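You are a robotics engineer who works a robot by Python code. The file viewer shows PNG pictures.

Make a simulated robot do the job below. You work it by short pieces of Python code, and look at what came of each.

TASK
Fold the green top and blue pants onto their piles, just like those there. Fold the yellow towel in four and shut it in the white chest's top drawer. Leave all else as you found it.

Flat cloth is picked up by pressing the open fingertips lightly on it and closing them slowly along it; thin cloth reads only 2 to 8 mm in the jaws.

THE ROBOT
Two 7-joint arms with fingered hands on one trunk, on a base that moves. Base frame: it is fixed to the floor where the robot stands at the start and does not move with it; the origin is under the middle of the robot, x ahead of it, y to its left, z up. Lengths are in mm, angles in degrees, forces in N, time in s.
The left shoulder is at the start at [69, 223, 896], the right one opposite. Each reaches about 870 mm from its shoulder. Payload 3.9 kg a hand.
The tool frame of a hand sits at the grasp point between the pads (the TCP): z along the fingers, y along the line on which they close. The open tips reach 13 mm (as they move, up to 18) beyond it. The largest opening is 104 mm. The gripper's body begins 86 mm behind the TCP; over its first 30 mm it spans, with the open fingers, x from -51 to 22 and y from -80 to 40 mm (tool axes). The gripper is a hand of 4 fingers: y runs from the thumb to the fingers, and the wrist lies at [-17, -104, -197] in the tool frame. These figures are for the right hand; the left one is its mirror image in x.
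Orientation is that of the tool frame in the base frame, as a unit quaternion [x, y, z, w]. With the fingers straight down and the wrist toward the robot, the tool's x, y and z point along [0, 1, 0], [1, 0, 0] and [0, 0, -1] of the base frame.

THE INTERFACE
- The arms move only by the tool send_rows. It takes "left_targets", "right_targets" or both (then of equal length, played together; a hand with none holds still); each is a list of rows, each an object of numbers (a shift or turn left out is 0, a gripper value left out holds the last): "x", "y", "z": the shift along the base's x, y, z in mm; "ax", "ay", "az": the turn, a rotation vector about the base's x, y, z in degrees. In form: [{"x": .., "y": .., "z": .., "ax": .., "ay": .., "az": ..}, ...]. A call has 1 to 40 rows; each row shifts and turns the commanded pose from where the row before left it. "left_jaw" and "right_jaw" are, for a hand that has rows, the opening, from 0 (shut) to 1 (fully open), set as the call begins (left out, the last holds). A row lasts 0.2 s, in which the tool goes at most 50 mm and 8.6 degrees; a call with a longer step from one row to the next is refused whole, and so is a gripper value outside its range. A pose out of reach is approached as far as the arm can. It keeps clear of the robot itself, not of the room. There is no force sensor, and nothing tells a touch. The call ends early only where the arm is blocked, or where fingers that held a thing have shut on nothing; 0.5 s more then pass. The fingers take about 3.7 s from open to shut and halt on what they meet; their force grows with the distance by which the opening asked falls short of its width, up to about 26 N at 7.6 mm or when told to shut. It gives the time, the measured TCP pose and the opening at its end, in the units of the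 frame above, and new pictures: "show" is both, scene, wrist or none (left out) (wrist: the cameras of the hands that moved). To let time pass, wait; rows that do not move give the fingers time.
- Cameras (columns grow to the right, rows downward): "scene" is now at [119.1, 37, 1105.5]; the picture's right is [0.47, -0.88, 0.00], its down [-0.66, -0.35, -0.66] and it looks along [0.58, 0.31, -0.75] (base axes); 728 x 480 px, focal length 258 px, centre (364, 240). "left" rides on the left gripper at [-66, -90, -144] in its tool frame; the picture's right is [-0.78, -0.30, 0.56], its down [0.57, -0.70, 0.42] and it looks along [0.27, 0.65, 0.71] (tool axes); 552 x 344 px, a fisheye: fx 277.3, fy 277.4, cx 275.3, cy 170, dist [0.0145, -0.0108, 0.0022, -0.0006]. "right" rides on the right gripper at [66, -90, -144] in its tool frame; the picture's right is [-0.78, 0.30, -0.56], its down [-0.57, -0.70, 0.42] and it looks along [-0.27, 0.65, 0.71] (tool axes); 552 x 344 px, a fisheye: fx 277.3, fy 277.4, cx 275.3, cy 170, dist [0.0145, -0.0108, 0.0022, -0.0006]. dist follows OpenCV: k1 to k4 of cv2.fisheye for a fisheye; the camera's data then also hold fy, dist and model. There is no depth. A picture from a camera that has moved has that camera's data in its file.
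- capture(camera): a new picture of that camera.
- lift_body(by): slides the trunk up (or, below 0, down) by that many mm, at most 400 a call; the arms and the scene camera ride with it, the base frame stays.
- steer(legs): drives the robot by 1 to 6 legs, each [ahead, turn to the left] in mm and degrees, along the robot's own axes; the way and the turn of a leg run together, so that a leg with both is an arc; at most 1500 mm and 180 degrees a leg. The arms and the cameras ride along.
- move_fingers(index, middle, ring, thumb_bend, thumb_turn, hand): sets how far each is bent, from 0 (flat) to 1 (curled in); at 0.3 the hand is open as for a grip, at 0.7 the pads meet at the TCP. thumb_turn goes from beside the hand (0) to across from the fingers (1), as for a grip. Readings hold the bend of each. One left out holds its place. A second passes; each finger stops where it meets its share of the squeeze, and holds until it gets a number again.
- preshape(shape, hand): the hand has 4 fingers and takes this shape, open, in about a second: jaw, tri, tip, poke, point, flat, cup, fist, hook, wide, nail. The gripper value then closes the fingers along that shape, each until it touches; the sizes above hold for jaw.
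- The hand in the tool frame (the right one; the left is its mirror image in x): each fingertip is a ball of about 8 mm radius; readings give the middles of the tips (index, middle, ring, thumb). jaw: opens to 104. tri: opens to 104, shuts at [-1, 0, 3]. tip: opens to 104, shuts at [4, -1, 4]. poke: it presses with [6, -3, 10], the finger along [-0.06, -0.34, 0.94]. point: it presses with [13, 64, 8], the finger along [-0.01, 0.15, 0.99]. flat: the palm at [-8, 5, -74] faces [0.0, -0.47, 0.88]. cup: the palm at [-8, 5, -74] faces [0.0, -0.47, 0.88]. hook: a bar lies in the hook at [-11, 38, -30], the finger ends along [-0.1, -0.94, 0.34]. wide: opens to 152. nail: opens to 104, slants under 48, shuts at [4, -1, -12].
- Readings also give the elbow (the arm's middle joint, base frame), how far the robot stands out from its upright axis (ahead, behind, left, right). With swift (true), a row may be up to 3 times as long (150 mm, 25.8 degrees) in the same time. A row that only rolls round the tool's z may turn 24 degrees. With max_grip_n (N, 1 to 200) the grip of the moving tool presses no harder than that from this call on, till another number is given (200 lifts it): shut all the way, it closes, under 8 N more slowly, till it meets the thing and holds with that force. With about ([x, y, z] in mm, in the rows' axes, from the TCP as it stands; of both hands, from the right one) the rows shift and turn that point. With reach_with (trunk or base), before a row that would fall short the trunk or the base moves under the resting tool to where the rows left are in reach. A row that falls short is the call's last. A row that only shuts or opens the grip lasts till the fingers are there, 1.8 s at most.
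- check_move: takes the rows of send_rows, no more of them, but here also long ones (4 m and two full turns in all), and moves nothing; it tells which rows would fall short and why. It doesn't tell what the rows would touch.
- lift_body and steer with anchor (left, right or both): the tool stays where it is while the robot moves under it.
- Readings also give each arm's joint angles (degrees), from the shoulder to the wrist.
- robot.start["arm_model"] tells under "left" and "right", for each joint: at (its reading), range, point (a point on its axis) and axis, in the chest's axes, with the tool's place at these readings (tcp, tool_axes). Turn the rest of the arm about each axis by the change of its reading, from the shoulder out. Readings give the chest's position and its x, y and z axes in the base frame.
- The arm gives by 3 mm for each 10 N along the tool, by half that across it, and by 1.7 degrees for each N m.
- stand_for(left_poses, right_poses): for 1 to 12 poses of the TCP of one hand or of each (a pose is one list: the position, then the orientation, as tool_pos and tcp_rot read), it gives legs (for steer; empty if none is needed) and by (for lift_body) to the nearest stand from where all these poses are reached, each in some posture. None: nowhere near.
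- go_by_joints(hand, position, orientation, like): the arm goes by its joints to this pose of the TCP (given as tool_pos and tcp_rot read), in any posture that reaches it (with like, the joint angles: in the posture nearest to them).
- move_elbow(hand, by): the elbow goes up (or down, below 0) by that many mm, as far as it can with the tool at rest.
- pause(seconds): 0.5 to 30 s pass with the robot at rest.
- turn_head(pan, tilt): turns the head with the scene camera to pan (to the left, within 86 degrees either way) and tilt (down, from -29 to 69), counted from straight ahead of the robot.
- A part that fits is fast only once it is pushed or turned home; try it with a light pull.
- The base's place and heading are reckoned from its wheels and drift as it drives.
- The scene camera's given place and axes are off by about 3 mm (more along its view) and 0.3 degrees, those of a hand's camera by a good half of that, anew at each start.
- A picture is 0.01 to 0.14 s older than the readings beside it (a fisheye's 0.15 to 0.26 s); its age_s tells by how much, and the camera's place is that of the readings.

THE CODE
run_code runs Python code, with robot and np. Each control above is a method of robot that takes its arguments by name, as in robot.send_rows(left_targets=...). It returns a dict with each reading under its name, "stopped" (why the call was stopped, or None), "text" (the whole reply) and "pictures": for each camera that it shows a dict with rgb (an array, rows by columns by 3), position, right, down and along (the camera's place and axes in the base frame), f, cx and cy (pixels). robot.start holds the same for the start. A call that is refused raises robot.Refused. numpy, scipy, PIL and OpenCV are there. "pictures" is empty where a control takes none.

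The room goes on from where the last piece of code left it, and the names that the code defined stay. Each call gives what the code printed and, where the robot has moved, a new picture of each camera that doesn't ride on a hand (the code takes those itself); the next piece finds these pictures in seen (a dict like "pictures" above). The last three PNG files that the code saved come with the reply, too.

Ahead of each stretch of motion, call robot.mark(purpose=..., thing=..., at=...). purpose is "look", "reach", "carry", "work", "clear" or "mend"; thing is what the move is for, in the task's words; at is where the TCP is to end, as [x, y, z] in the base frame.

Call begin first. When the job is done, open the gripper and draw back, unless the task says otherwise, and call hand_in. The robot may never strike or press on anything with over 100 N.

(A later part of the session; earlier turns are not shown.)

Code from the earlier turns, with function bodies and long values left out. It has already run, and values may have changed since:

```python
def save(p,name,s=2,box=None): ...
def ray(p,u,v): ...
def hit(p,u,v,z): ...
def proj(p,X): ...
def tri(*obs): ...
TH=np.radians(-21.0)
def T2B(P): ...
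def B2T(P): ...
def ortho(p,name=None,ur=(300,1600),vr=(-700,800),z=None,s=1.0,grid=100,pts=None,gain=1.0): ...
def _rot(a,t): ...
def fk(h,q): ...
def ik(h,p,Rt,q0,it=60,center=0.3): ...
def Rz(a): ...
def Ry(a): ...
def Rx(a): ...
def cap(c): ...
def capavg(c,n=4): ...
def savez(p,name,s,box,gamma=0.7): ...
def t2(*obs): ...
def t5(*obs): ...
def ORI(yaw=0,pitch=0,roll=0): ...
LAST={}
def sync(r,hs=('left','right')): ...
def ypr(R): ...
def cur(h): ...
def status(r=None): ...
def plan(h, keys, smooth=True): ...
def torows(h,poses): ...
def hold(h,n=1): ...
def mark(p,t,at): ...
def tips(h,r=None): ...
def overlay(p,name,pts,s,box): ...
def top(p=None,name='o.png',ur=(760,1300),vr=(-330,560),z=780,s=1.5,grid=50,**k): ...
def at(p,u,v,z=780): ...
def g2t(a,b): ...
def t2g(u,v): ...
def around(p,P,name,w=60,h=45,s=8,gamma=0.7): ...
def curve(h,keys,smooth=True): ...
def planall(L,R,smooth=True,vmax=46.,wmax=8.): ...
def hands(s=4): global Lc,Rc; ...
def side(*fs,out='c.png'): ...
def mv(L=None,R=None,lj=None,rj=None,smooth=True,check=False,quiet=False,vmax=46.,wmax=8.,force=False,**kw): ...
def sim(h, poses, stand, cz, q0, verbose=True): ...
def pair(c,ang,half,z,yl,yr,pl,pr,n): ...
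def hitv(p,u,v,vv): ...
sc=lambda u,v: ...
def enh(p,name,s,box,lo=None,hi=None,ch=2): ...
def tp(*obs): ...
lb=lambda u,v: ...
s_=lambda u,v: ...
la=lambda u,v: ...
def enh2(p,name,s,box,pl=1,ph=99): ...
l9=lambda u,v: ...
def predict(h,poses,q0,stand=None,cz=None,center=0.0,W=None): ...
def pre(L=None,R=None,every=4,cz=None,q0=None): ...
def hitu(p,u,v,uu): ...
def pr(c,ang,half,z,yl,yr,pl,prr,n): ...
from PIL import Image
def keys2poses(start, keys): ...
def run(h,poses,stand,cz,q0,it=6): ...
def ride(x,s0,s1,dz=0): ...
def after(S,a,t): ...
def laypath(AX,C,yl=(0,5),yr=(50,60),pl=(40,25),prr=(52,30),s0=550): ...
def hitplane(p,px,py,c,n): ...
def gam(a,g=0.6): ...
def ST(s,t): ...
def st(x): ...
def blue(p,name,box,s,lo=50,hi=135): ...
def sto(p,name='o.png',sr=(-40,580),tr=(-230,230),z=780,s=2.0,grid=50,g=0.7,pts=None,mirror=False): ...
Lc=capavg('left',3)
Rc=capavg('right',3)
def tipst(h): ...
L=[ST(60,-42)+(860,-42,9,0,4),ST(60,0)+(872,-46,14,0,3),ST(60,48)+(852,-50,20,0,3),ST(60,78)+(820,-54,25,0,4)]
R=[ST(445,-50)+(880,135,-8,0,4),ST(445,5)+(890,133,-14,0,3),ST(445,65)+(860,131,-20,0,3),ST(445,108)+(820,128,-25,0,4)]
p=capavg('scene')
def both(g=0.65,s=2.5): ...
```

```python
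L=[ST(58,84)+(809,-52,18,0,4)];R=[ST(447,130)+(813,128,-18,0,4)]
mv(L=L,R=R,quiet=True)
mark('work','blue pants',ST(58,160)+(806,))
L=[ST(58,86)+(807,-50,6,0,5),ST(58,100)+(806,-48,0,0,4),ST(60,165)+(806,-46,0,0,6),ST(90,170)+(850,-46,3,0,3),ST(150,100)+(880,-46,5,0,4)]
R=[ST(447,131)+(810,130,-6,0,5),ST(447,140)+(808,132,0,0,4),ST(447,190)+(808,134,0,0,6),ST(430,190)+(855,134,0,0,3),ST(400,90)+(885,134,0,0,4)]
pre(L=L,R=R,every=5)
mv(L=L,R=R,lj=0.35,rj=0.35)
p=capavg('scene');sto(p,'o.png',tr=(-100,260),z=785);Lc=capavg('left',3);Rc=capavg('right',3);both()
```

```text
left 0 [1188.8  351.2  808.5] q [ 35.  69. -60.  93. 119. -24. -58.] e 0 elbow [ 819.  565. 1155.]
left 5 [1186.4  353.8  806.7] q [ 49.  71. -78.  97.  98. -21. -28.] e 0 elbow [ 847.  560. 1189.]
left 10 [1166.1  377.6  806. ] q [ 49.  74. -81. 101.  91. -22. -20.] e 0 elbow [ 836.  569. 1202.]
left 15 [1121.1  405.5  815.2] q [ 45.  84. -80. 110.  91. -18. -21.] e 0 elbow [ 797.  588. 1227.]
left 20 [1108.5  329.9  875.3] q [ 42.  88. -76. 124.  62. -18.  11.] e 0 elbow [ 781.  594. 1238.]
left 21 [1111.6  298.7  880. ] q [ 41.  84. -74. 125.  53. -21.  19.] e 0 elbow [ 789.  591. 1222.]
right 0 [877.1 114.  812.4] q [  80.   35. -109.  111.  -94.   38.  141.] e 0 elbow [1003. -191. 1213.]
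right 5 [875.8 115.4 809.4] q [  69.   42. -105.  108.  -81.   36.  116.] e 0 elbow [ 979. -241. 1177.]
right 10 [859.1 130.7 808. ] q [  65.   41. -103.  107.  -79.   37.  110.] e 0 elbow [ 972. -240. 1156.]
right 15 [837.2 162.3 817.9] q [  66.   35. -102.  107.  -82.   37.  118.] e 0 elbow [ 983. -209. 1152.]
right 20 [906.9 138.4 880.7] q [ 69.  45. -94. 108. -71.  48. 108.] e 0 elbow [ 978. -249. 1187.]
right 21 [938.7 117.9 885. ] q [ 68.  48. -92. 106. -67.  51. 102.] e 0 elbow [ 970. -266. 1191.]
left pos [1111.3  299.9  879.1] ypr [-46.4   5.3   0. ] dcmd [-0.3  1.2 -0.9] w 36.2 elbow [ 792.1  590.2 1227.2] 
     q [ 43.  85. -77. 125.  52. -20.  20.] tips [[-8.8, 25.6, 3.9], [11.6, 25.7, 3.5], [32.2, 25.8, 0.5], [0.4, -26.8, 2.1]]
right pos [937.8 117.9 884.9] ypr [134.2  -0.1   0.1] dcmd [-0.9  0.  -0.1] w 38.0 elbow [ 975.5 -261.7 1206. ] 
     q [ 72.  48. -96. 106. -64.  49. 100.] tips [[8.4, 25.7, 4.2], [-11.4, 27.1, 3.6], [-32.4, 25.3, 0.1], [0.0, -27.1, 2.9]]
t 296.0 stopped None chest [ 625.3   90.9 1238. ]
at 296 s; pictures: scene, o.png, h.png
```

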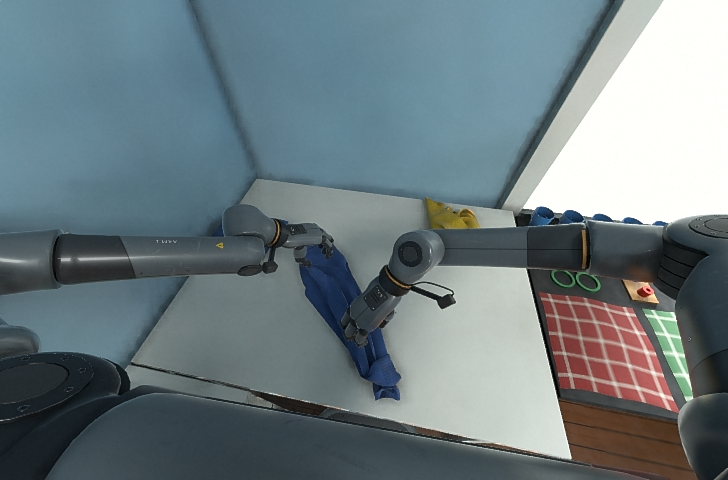

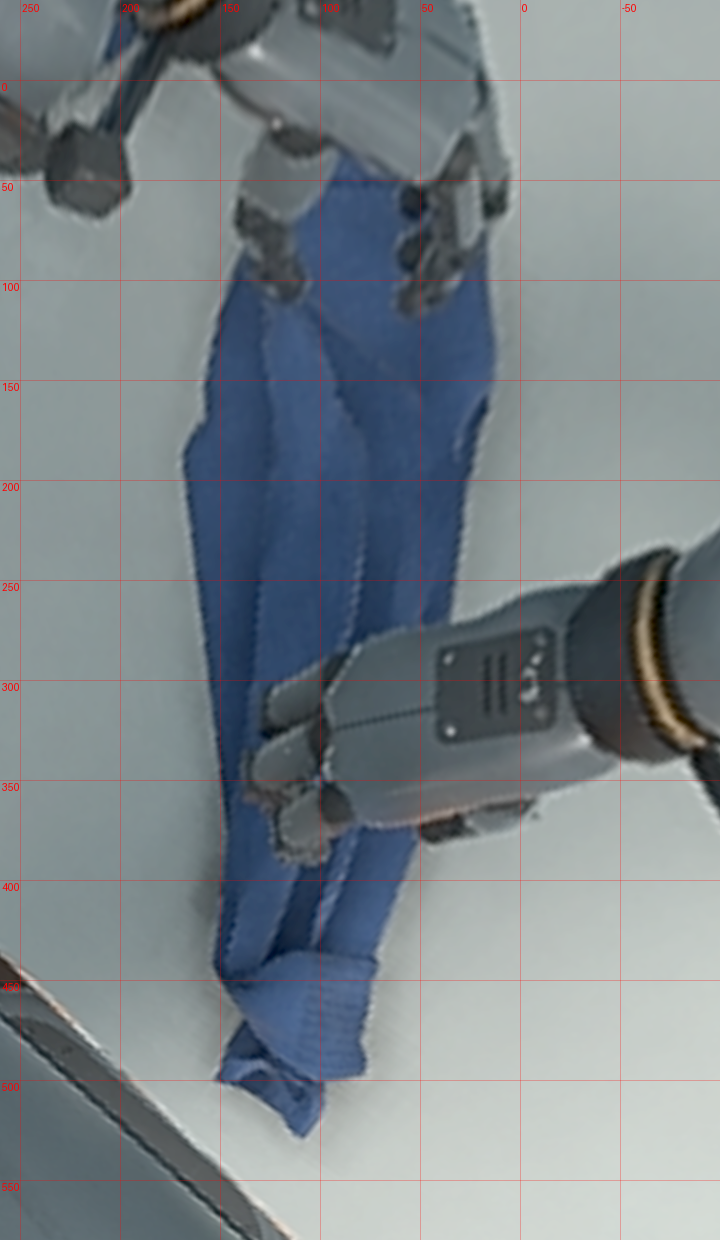

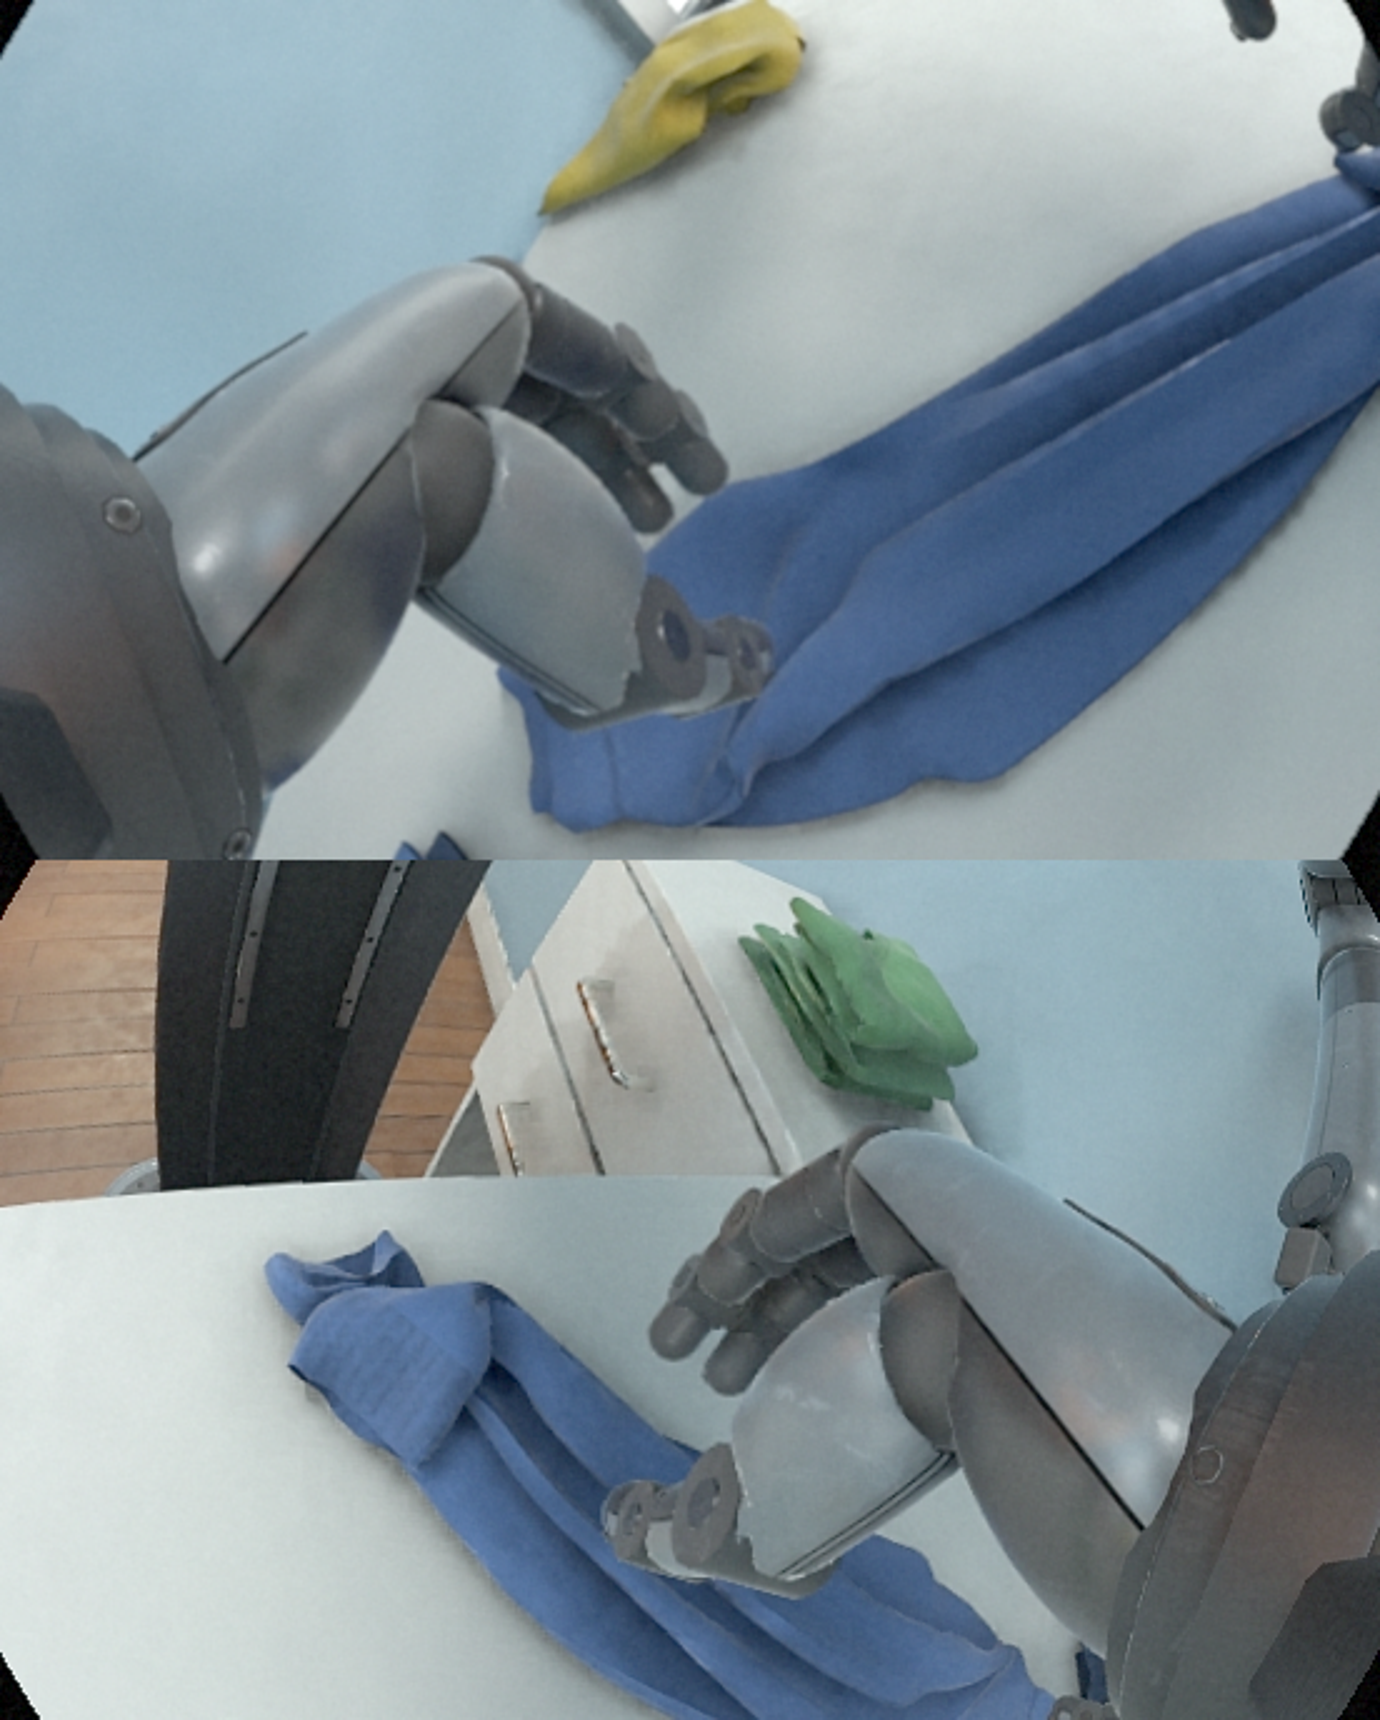

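```python
mark('work','blue pants',ST(185,100)+(798,))
L=[ST(180,62)+(835,-46,-5,0,4),ST(185,54)+(798.5,-46,-8,0,4)]
R=[ST(345,76)+(835,134,10,0,4),ST(342,72)+(796.5,134,13,0,4)]
L2=[ST(185,66)+(798.5,-46,-4.2,0,5),ST(185,79)+(798.5,-46,-2.8,0,5),ST(185,96)+(798.5,-46,-2,0,7),ST(185,97)+(798.5,-46,-2,0,1)]
R2=[ST(342,84)+(796.5,134,7.2,0,5),ST(342,97)+(796.5,134,4.8,0,5),ST(342,114)+(796.5,134,3.4,0,7),ST(342,115)+(796.5,134,3.4,0,1)]
print(mv(L=L+L2,R=R+R2,check=True))
mv(L=L,R=R,lj=0.12,rj=0.12)
mv(L=L2,R=R2,lj=1,rj=1,smooth=False)
Lc=capavg('left',3);Rc=capavg('right',3);both()
```

```text
rows 26 | every row is in reach
True
left pos [1118.5  241.   798.8] ypr [-46.2  -7.9   0.1] dcmd [ 0.1 -0.3  0.3] w 11.2 elbow [ 859.4  540.8 1153. ] 
     q [ 46.  63. -80. 112.  47. -38.  25.] tips [[-7.9, 12.9, 4.0], [10.9, 13.8, 3.8], [31.0, 13.7, 0.3], [0.3, -15.2, 2.0]]
right pos [991.6 145.3 797. ] ypr [134.5  13.1  -0.3] dcmd [-1.4  0.1  0.5] w 10.8 elbow [ 960.3 -221.7 1113. ] 
     q [ 56.  34. -91.  76. -50.  57.  72.] tips [[8.3, 14.4, 4.2], [-11.3, 14.2, 3.9], [-30.9, 13.9, 0.5], [0.7, -13.6, 3.1]]
t 298.1 stopped None chest [ 624.8   89.8 1238.2]
left pos [1088.9  272.2  798. ] ypr [-46.2  -1.8  -0.1] dcmd [ 0.4 -0.1 -0.5] w 96.8 elbow [ 811.   571.6 1163.1] 
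     q [ 37.  72. -78. 118.  39. -28.  27.] tips [[-11.9, 58.9, 4.1], [11.6, 59.9, 4.3], [35.1, 59.9, 0.4], [-0.1, -58.9, 0.6]]
right pos [963.5 175.8 796.3] ypr [134.3   3.3  -0.1] dcmd [ 0.4 -0.4 -0.2] w 93.1 elbow [ 979.8 -194.7 1135. ] 
     q [ 64.  31. -97.  83. -60.  48.  88.] tips [[12.2, 57.3, 2.3], [-11.0, 59.7, 3.7], [-34.7, 59.6, -0.1], [1.4, -57.0, 0.9]]
t 302.2 stopped None chest [ 625.7   89.7 1237.9]
at 304 s; pictures: scene, h.png
```

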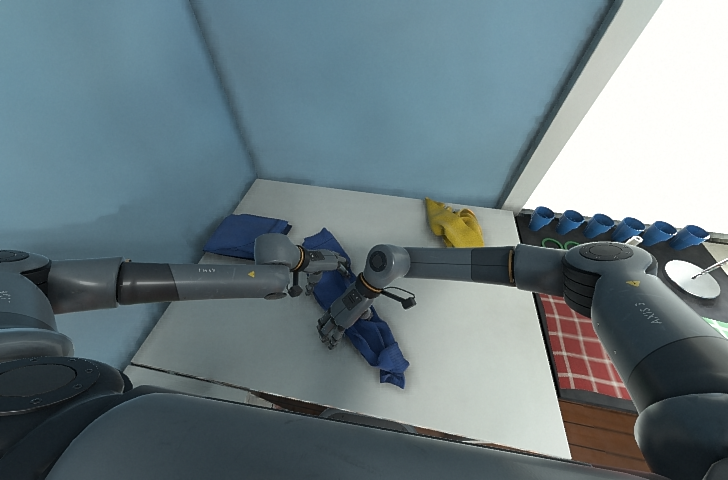

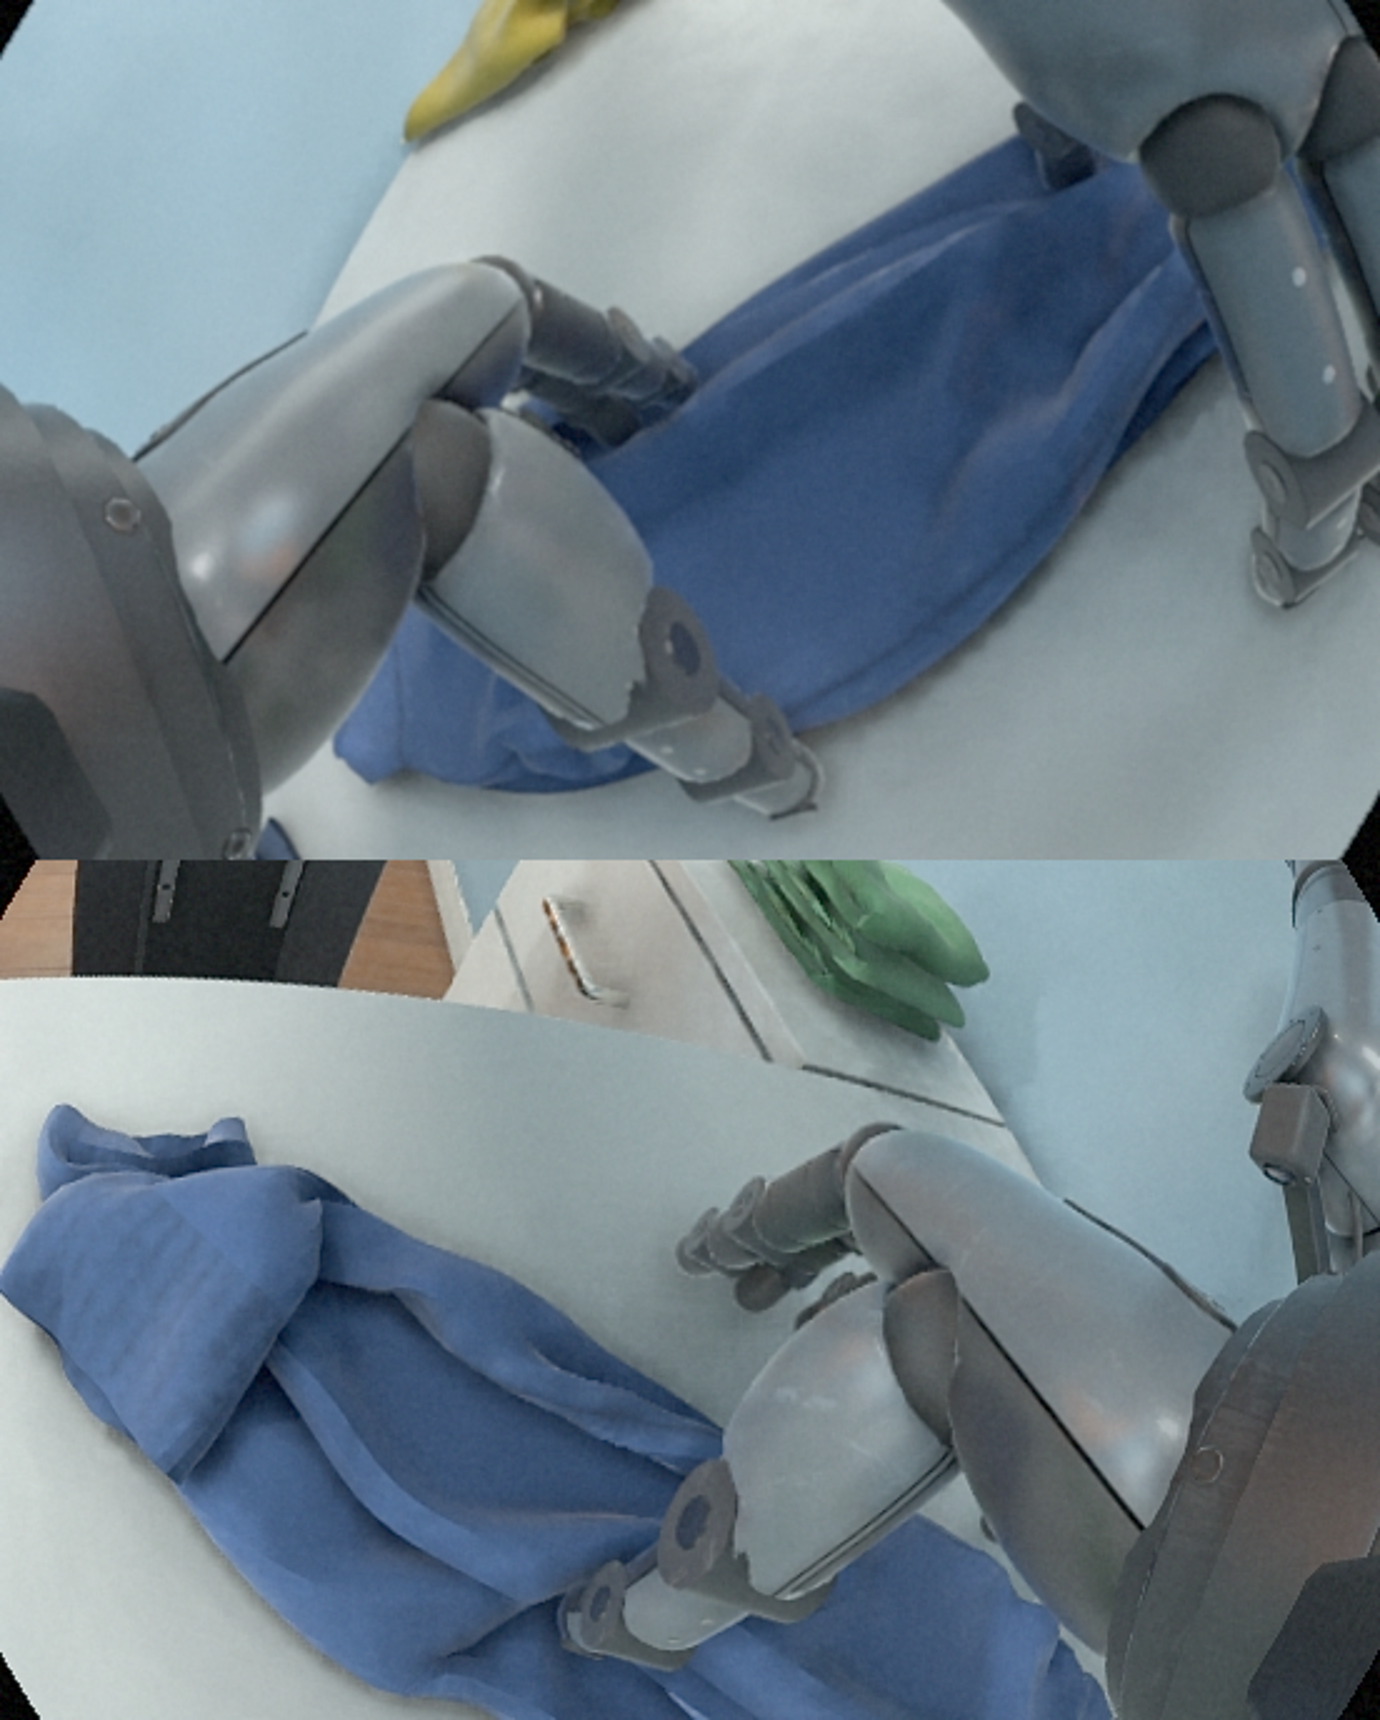

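```python
mark('clear','blue pants',ST(200,200)+(900,))
L=[ST(185,100)+(850,-46,0,0,3),ST(230,220)+(930,-40,8,0,6)]
R=[ST(345,116)+(850,132,3,0,3),ST(450,-60)+(930,80,10,0,8)]
pre(L=L,R=R,every=5)
mv(L=L,R=R)
p=capavg('scene');sto(p,'o.png',tr=(-100,260),z=785);blue(p,'s.png',(285,215,425,410),7,45,140)
```

```text
left 0 [1088.3  272.6  816. ] q [ 37.  74. -77. 120.  40. -28.  27.] e 0 elbow [ 808.  575. 1174.]
left 5 [1055.8  289.7  890.4] q [ 34.  90. -72. 135.  38. -24.  33.] e 0 elbow [ 759.  599. 1238.]
left 10 [970.7 329.5 930. ] q [  93.  118. -146.  137.  -47.    1.  106.] e 0 elbow [ 662.  590. 1318.]
left 11 [970.7 329.5 930. ] q [  93.  118. -146.  137.  -46.    1.  106.] e 0 elbow [ 662.  590. 1318.]
right 0 [961.1 176.  815.6] q [ 65.  33. -96.  86. -60.  48.  91.] e 0 elbow [ 983. -200. 1147.]
right 5 [966.4 145.1 885.5] q [ 69.  47. -94. 102. -61.  44. 104.] e 0 elbow [ 974. -259. 1193.]
right 10 [999.4   5.6 926.3] q [ 56.  85. -88. 122. -53.  28. 106.] e 0 elbow [ 843. -391. 1249.]
right 11 [1007.   -24.8  930. ] q [ 50.  92. -85. 125. -47.  24. 101.] e 0 elbow [ 811. -403. 1262.]
left pos [970.9 329.3 928.9] ypr [-40.3   7.9   0.2] dcmd [ 0.2 -0.2 -1.1] w 97.2 elbow [ 640.9  596.2 1297. ] 
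     q [-66.  99.  17. 144.  18. -11.  45.] tips [[-11.9, 58.9, 4.1], [11.6, 59.9, 4.3], [35.1, 59.9, 0.4], [-0.1, -58.9, 0.6]]
right pos [1006.3  -25.2  929.6] ypr [80.3  9.8 -0.1] dcmd [-0.7 -0.4 -0.4] w 94.9 elbow [ 812.2 -402.6 1264.1] 
     q [ 51.  92. -87. 125. -46.  24. 101.] tips [[12.2, 57.3, 2.3], [-11.0, 59.7, 3.7], [-34.7, 59.6, -0.1], [0.0, -59.5, 0.6]]
t 308.9 stopped None chest [ 625.5   89.7 1238.1]
at 310 s; pictures: scene, o.png, s.png
```

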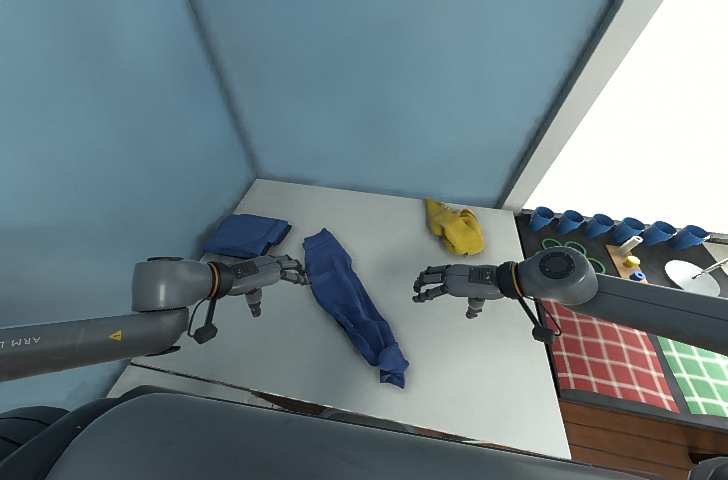

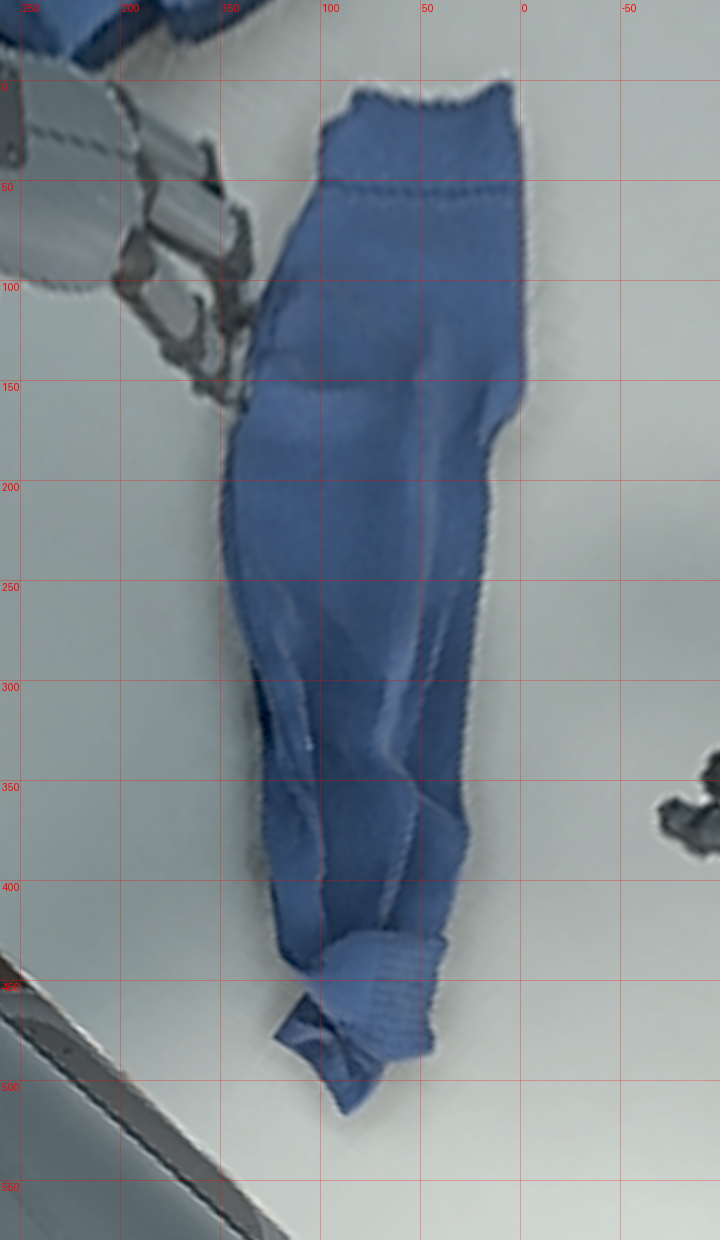

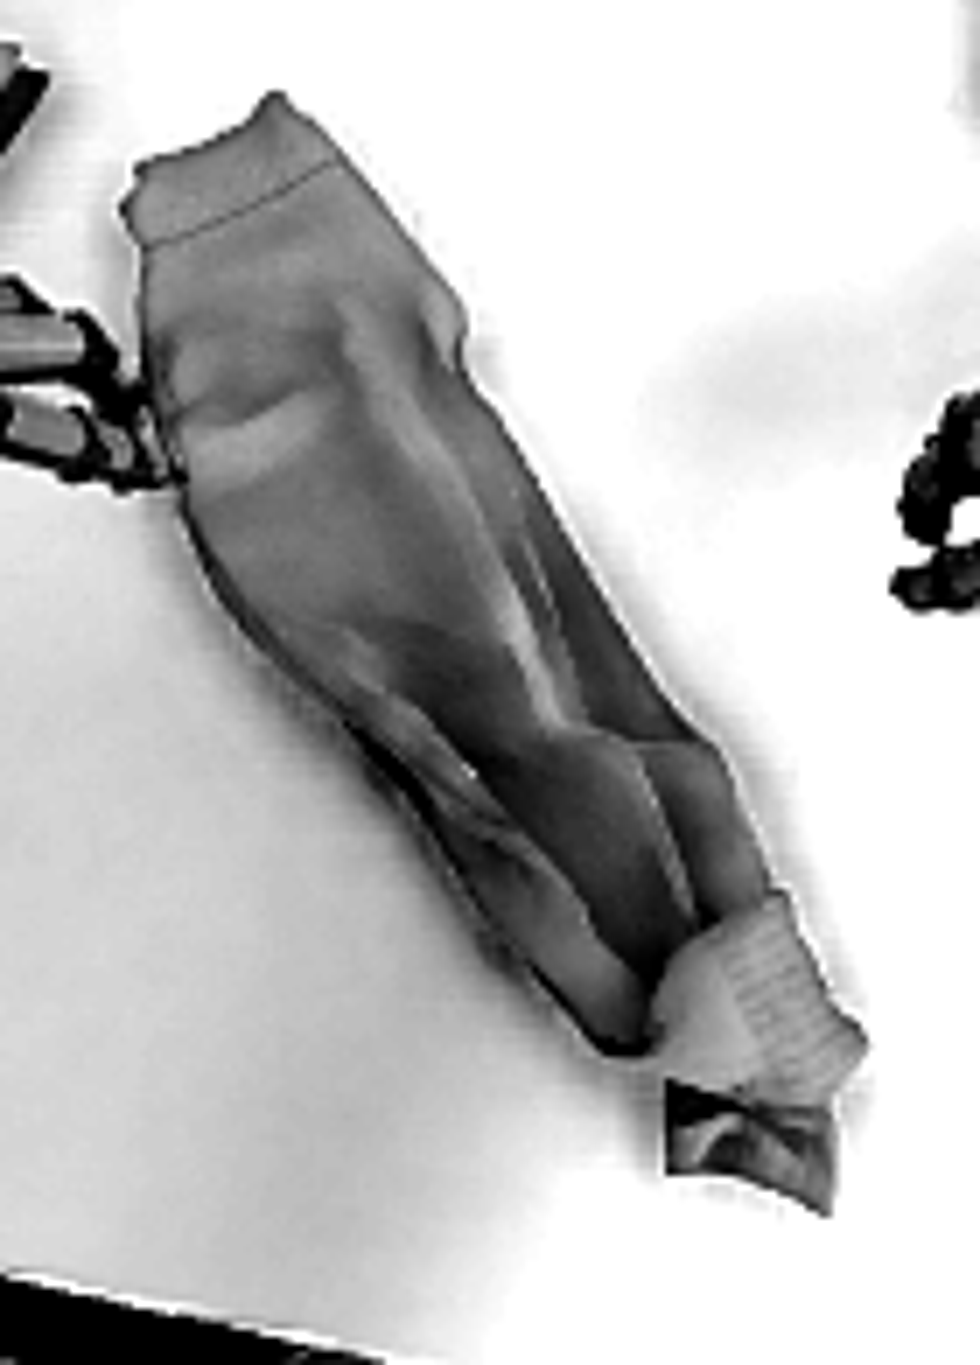

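```python
La=[ST(380,120)+(880,-44,4,0,6),ST(456,50)+(835,-46,2,0,5)]
Lb=[ST(456,50)+(795,-46,2,0,3),ST(456,68)+(795,-46,2,0,3),ST(440,80)+(850,-20,0,0,5),ST(390,88)+(885,15,-8,0,5),ST(330,90)+(865,38,-15,0,4),ST(283,90)+(820,44,-22,0,4)]
pre(L=La+Lb,every=3)
mv(L=La+Lb,check=True)
for q0 in ([10,40,-60,120,-20,-40,40],[20,60,-70,120,20,-30,30]):
    sim('left',[La[-1][:6]],(625.5,89.7,1.9),1238,q0)
```

```text
left 0 [961.7 296.1 922. ] q [-44. 101.  -6. 143.   5. -15.  58.] e 31 elbow [ 661.  600. 1285.]
left 3 [939.9 205.3 897.1] q [ -2.  81. -56. 143.   4. -41.  46.] e 82 elbow [ 690.  597. 1170.]
left 6 [930.4 127.2 871.5] q [  7.  56. -69. 143.  -1. -58.  41.] e 9 elbow [ 724.  541. 1058.]
left 9 [926.5  57.1 845.3] q [ 12.  40. -76. 133.  -4. -65.  41.] e 0 elbow [ 751.  477. 1004.]
left 12 [926.2  50.2 802.9] q [ 10.  38. -77. 126.  -7. -59.  42.] e 0 elbow [743. 468. 997.]
left 15 [916.9  58.  795. ] q [  8.  39. -78. 126.  -9. -57.  42.] e 0 elbow [732. 475. 999.]
left 18 [914.3  70.6 810.3] q [  5.  39. -76. 129. -13. -62.  46.] e 0 elbow [715. 477. 998.]
left 21 [916.9  82.9 850. ] q [ -1.  32. -74. 133. -23. -80.  55.] e 0 elbow [687. 444. 978.]
left 24 [931.6 105.  876.8] q [ -5.  22. -68. 132. -27. -97.  62.] e 0 elbow [672. 395. 959.]
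left 27 [956.4 133.6 883.2] q [  -7.   11.  -58.  128.  -28. -106.   66.] e 0 elbow [663. 344. 950.]
left 30 [989.1 166.5 865. ] q [  -9.    3.  -46.  122.  -27. -108.   70.] e 0 elbow [663. 308. 949.]
left 33 [1015.2  192.   833.8] q [  -8.   -0.  -36.  116.  -21. -105.   68.] e 0 elbow [673. 296. 949.]
left 34 [1022.9  199.2  820. ] q [  -7.   -0.  -33.  114.  -19. -103.   68.] e 0 elbow [677. 297. 948.]
rows 35 | left hand would fall short: row 2, 3, 4, 5, 6, 7, 21, 22, 23, 24, 25, 26, 27 (row 2: joint 4 at its end (1 is at the shoulder); short by 29.0 mm and 1.0 degrees; another posture of the arm reaches the last pose; with reach_with the robot looks for a place from which the rows are in reach)
left [926.2  50.2 835.  -46.    2.    0. ] q [  8.  36. -74. 131.  -6. -65.  37.] err 0 0 elbow [733. 462. 991.] wrist [ 861.  142. 1028.]
left [926.2  50.2 835.  -46.    2.    0. ] q [ 11.  38. -76. 131.  -5. -64.  40.] err 0 0 elbow [747. 469. 998.] wrist [ 861.  142. 1028.]
at 312 s; pictures: scene
```

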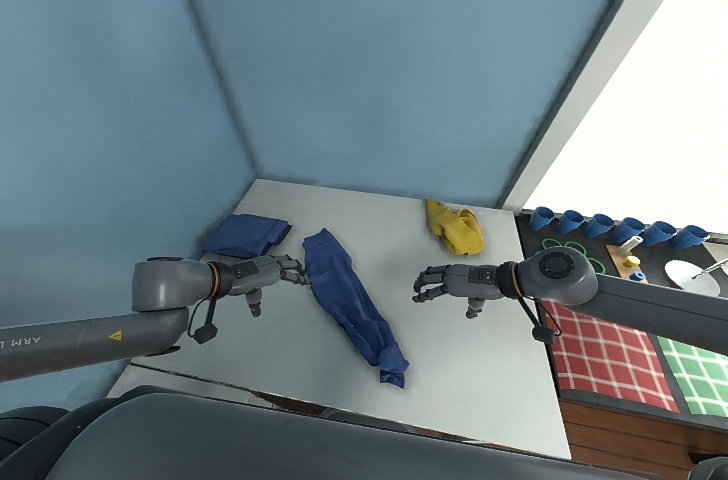

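```python
S1=np.array([625.5,89.7,1.9])
def tryk(h,keys,cz,start=None,q0=None,stand=None,every=3):
    x=np.array(cur(h),float) if start is None else np.array(start,float)
    P=keys2poses(x,keys);Q,E,EL=run(h,P,S1 if stand is None else stand,cz,LAST[h+'_joint angles'] if q0 is None else q0,it=8)
    stand=S1 if stand is None else stand
    Rb=Rz(np.degrees(TH)+stand[2]);ob=T2B([stand[0],stand[1],cz])
    for i in list(range(0,len(P),every))+[len(P)-1]: print(h,i,np.round(P[i]),'q',np.round(Q[i]),'e',round(E[i]),'elbow',np.round(B2T(Rb@EL[i]+ob)))
    return Q[-1]
x=np.array(cur('left'),float);x[2]+=100
La=[(1020,250,930,-42,2,0,5),(985,120,870,-46,0,0,5),ST(456,50)+(835,-46,2,0,4)]
Lb=[ST(456,50)+(795,-46,2,0,3),ST(456,68)+(795,-46,2,0,3),ST(440,80)+(850,-20,0,0,5),ST(390,88)+(885,15,-8,0,5),ST(330,90)+(865,38,-15,0,4),ST(283,90)+(820,44,-22,0,4)]
q=tryk('left',La+Lb,1338,x)
x=np.array(cur('right'),float);x[2]+=100
Ra=[(950,-120,900,30,5,0,8),ST(495,100)+(830,10,2,0,8),ST(495,100)+(793,10,2,0,3),ST(440,95)+(870,25,-5,0,4),ST(380,92)+(890,40,-10,0,4),ST(283,90)+(825,44,-22,0,6)]
q=tryk('right',Ra,1338,x)
```

```text
left 0 [ 981.  314. 1010.  -40.    7.    0.] q [-30. 101. -19. 143.  10. -14.  54.] e 0 elbow [ 672.  602. 1379.]
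left 3 [1010.  266.  950.  -42.    3.    0.] q [  5.  79. -53. 136.  22. -32.  35.] e 0 elbow [ 712.  595. 1262.]
left 6 [1006.  198.  906.  -44.    1.    0.] q [  9.  61. -61. 129.  15. -42.  33.] e 0 elbow [ 734.  556. 1182.]
left 9 [985. 120. 870. -46.   0.   0.] q [ 11.  45. -68. 121.   6. -49.  33.] e 0 elbow [ 747.  501. 1122.]
left 12 [941.  68. 844. -46.   2.   0.] q [  5.  36. -73. 116.  -7. -49.  37.] e 0 elbow [ 719.  462. 1089.]
left 15 [926.  50. 808. -46.   2.   0.] q [  3.  31. -74. 108. -13. -45.  39.] e 0 elbow [ 705.  442. 1077.]
left 18 [918.  59. 795. -46.   2.   0.] q [  1.  32. -74. 106. -15. -42.  40.] e 0 elbow [ 696.  446. 1079.]
left 21 [915.  71. 817. -36.   1.   0.] q [ -5.  31. -71. 111. -22. -49.  46.] e 0 elbow [ 664.  440. 1077.]
left 24 [917.  83. 850. -20.   0.   0.] q [-12.  27. -68. 115. -30. -61.  54.] e 0 elbow [ 632.  419. 1072.]
left 27 [935. 107. 871.   1.  -5.   0.] q [-15.  19. -62. 116. -32. -76.  61.] e 0 elbow [ 617.  379. 1063.]
left 30 [958. 134. 880.  21. -10.   0.] q [-16.  11. -54. 115. -31. -86.  68.] e 0 elbow [ 619.  340. 1056.]
left 33 [989. 166. 865.  38. -15.   0.] q [-14.   4. -44. 109. -28. -90.  74.] e 0 elbow [ 636.  311. 1052.]
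left 36 [1014.  191.  831.   42.  -20.    0.] q [-10.   2. -36. 102. -20. -88.  73.] e 0 elbow [ 659.  309. 1049.]
left 37 [1023.  199.  820.   44.  -22.    0.] q [ -9.   2. -33. 100. -17. -87.  73.] e 0 elbow [ 668.  308. 1048.]
right 0 [1000.  -37. 1014.   74.    9.   -0.] q [ 48.  94. -88. 127. -47.  17. 102.] e 0 elbow [ 800. -407. 1366.]
right 3 [978. -72. 965.  55.   8.  -0.] q [ 40.  97. -94. 130. -49.  -3. 107.] e 0 elbow [ 776. -413. 1364.]
right 6 [ 957. -108.  916.   36.    6.   -0.] q [ 30.  94. -97. 129. -50. -22. 113.] e 0 elbow [ 766. -416. 1344.]
right 9 [928. -75. 882.  25.   4.   0.] q [  26.   82. -102.  130.  -41.  -44.  107.] e 0 elbow [ 782. -407. 1284.]
right 12 [896.  -8. 856.  18.   3.   0.] q [  22.   63. -104.  127.  -35.  -64.  104.] e 0 elbow [ 795. -369. 1197.]
right 15 [864.  59. 830.  10.   2.   0.] q [  17.   44. -103.  118.  -33.  -78.  105.] e 0 elbow [ 786. -306. 1120.]
right 18 [864.  59. 793.  10.   2.   0.] q [  16.   42. -103.  111.  -34.  -74.  108.] e 0 elbow [ 784. -296. 1112.]
right 21 [896.  85. 851.  21.  -3.   0.] q [  26.   44. -100.  123.  -18.  -73.   92.] e 0 elbow [ 829. -300. 1136.]
right 24 [929. 113. 880.  32.  -8.   0.] q [ 35.  43. -97. 125.   0. -70.  78.] e 0 elbow [ 876. -284. 1156.]
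right 27 [964. 144. 879.  41. -12.   0.] q [ 44.  37. -94. 118.  16. -66.  68.] e 0 elbow [ 915. -249. 1168.]
right 30 [999. 177. 847.  43. -18.   0.] q [ 49.  26. -93. 103.  30. -63.  60.] e 0 elbow [ 938. -194. 1166.]
right 32 [1023.  199.  825.   44.  -22.    0.] q [ 52.  18. -92.  90.  39. -61.  53.] e 0 elbow [ 946. -151. 1166.]
at 312 s; pictures: none, as the robot has not moved
```

```python
mark('reach','blue pants',ST(456,50)+(835,))
r=robot.lift_body(by=100);sync(r)
La=[(1020,250,935,-42,2,0,5),(985,120,875,-46,0,0,5),ST(456,52)+(838,-46,2,0,5)]
Ra=[(945,-150,915,35,5,0,15)]
mv(L=La,R=Ra,lj=0.45,rj=0.45)
Lc=capavg('left',3);Rc=capavg('right',3);both()
sto(Lc,'l.png',sr=(380,560),tr=(-20,180),s=4,pts=tipst('left'),z=792,grid=25)
```

```text
left pos [925.2  51.4 838.8] ypr [-45.7   2.2   0.1] dcmd [ 0.3 -0.2  0.8] w 46.4 elbow [ 703.9  448.9 1079.9] 
     q [  2.  33. -74. 114. -12. -49.  38.] tips [[-9.8, 30.9, 3.8], [10.9, 31.4, 4.5], [32.6, 30.1, -0.1], [0.2, -32.3, 2.7]]
right pos [ 944.7 -149.8  915.4] ypr [35.2  5.2 -0.3] dcmd [-0.3  0.2  0.4] w 45.9 elbow [ 678.8 -420.6 1330.1] 
     q [-28.  92. -36. 127. -43. -12.  98.] tips [[10.0, 31.0, 4.6], [-10.4, 31.2, 4.2], [-31.8, 30.2, -0.4], [-0.1, -32.7, 3.1]]
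t 318.9 stopped None chest [ 625.1   89.4 1337.4]
at 319 s; pictures: scene, h.png, l.png
```

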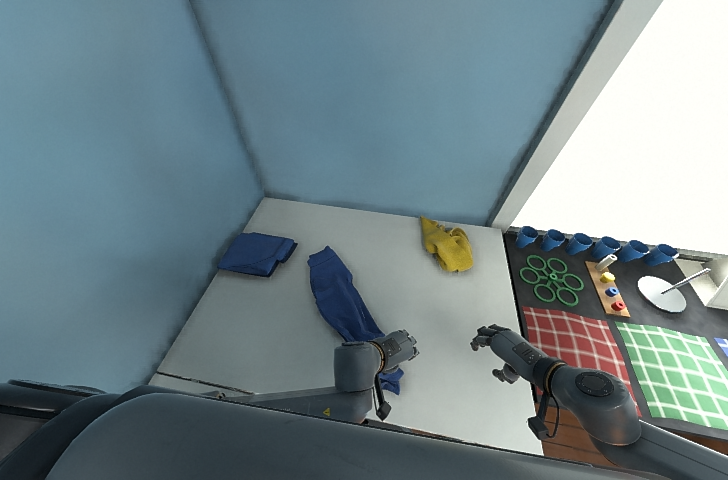

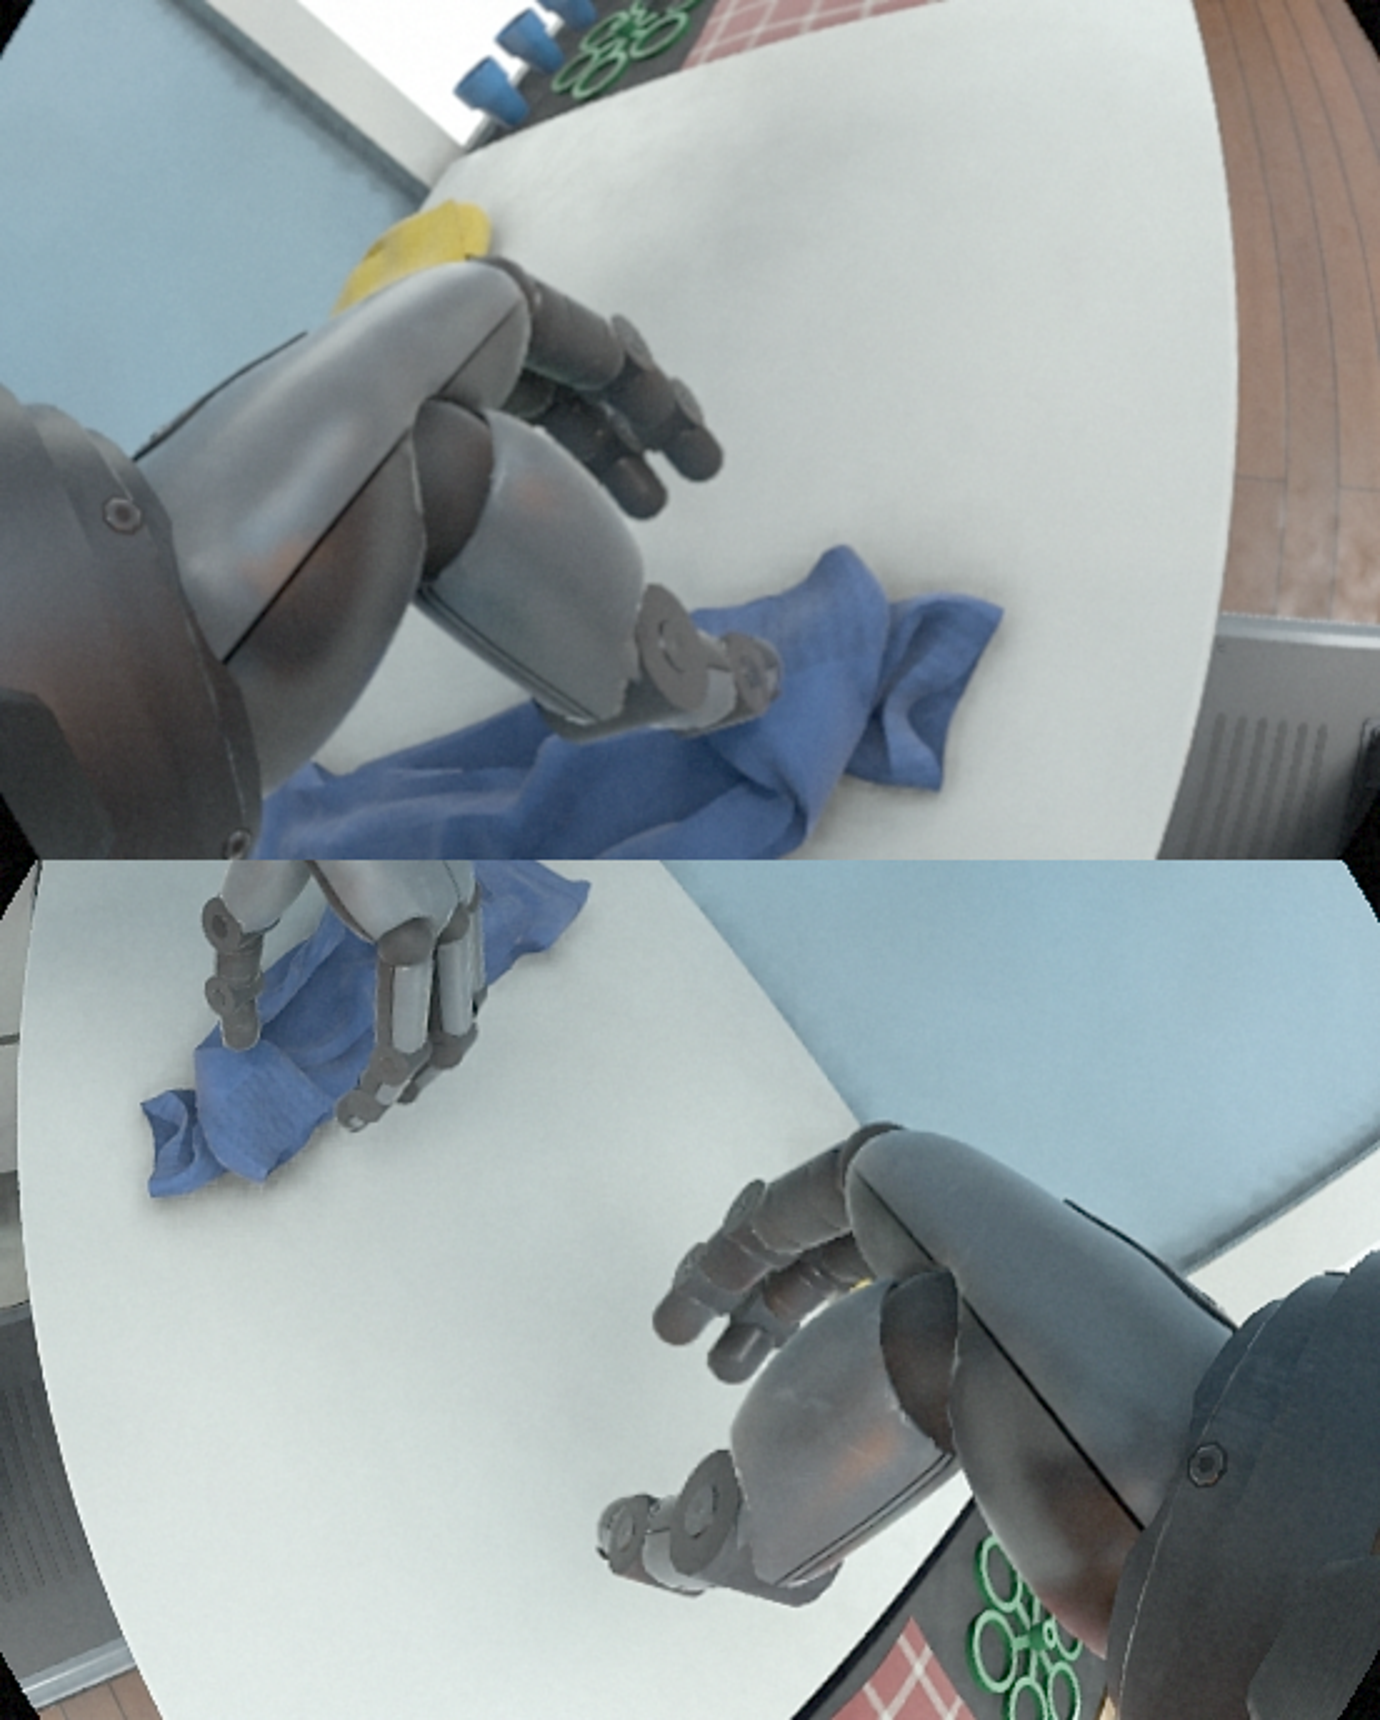

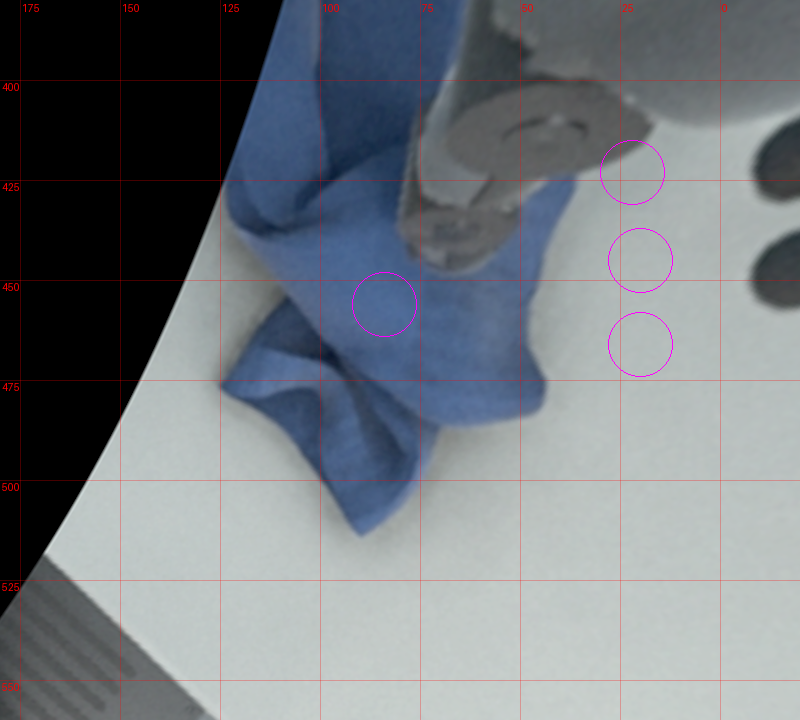

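```python
def byt(pt,yaw,pitch,tool,n,roll=0):
    R=ORI(yaw,pitch,roll);X=B2T(T2B(np.array(pt,float))-R@np.array(tool,float));return tuple(X)+(yaw,pitch,roll,n)
F=(10,31,4)
L=[byt(ST(438,20)+(803,),-22,-20,F,5),byt(ST(452,42)+(798.5,),-20,-20,F,3),byt(ST(490,88)+(799.5,),-12,-20,F,6),byt(ST(532,128)+(799,),-5,-20,F,6),byt(ST(535,135)+(850,),-5,-15,F,3)]
L+=[(930,250,900,-10,0,0,7)]
pre(L=L,every=4);print(mv(L=L,check=True))
mark('work','blue pants',L[3][:3])
mv(L=L)
p=capavg('scene');sto(p,'o.png',tr=(-100,260),z=785);blue(p,'s.png',(295,235,425,415),7,45,140)
```

```text
left 0 [927.2  48.6 833.6] q [  3.  28. -73. 112. -10. -58.  39.] e 0 elbow [ 709.  427. 1070.]
left 4 [930.5  42.3 818.2] q [  5.  15. -68. 103.  -3. -78.  47.] e 0 elbow [ 721.  363. 1053.]
left 8 [899.5  47.7 812.9] q [  0.  17. -70. 105.  -8. -79.  51.] e 0 elbow [ 697.  370. 1052.]
left 12 [860.1  49.7 813.7] q [ -6.  18. -73. 108. -14. -80.  58.] e 0 elbow [ 664.  375. 1054.]
left 16 [818.1  48.4 813.7] q [-11.  18. -76. 109. -22. -81.  65.] e 0 elbow [ 631.  375. 1059.]
left 20 [786.8  46.1 816.7] q [-16.  19. -79. 109. -27. -81.  70.] e 0 elbow [ 608.  376. 1064.]
left 24 [788.7  62.2 874.4] q [-18.  24. -82. 120. -37. -84.  70.] e 0 elbow [ 593.  400. 1075.]
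left 28 [873.9 178.1 897.4] q [-16.  48. -68. 135. -29. -70.  68.] e 0 elbow [ 614.  505. 1130.]
left 30 [930. 250. 900.] q [-15.  62. -57. 136. -20. -56.  69.] e 0 elbow [ 631.  554. 1183.]
rows 31 | every row is in reach
True
left pos [929.6 250.2 899.7] ypr [-9.9 -0.   0. ] dcmd [-0.4  0.2 -0.3] w 46.4 elbow [ 637.4  557.4 1187. ] 
     q [-14.  63. -58. 136. -20. -56.  71.] tips [[-9.8, 30.9, 3.8], [10.9, 31.4, 4.5], [32.6, 30.1, -0.1], [0.2, -32.3, 2.7]]
right pos [ 945.  -149.8  915.4] ypr [35.2  5.2 -0.3] dcmd [-0.   0.2  0.4] w 45.9 elbow [ 678.8 -420.6 1330.1] 
     q [-28.  91. -37. 127. -43. -12.  97.] tips [[10.0, 31.0, 4.6], [-10.4, 31.2, 4.2], [-31.8, 30.2, -0.4], [-0.1, -32.7, 3.1]]
t 326.3 stopped None chest [ 625.4   89.6 1338.8]
at 326 s; pictures: scene, o.png, s.png
```

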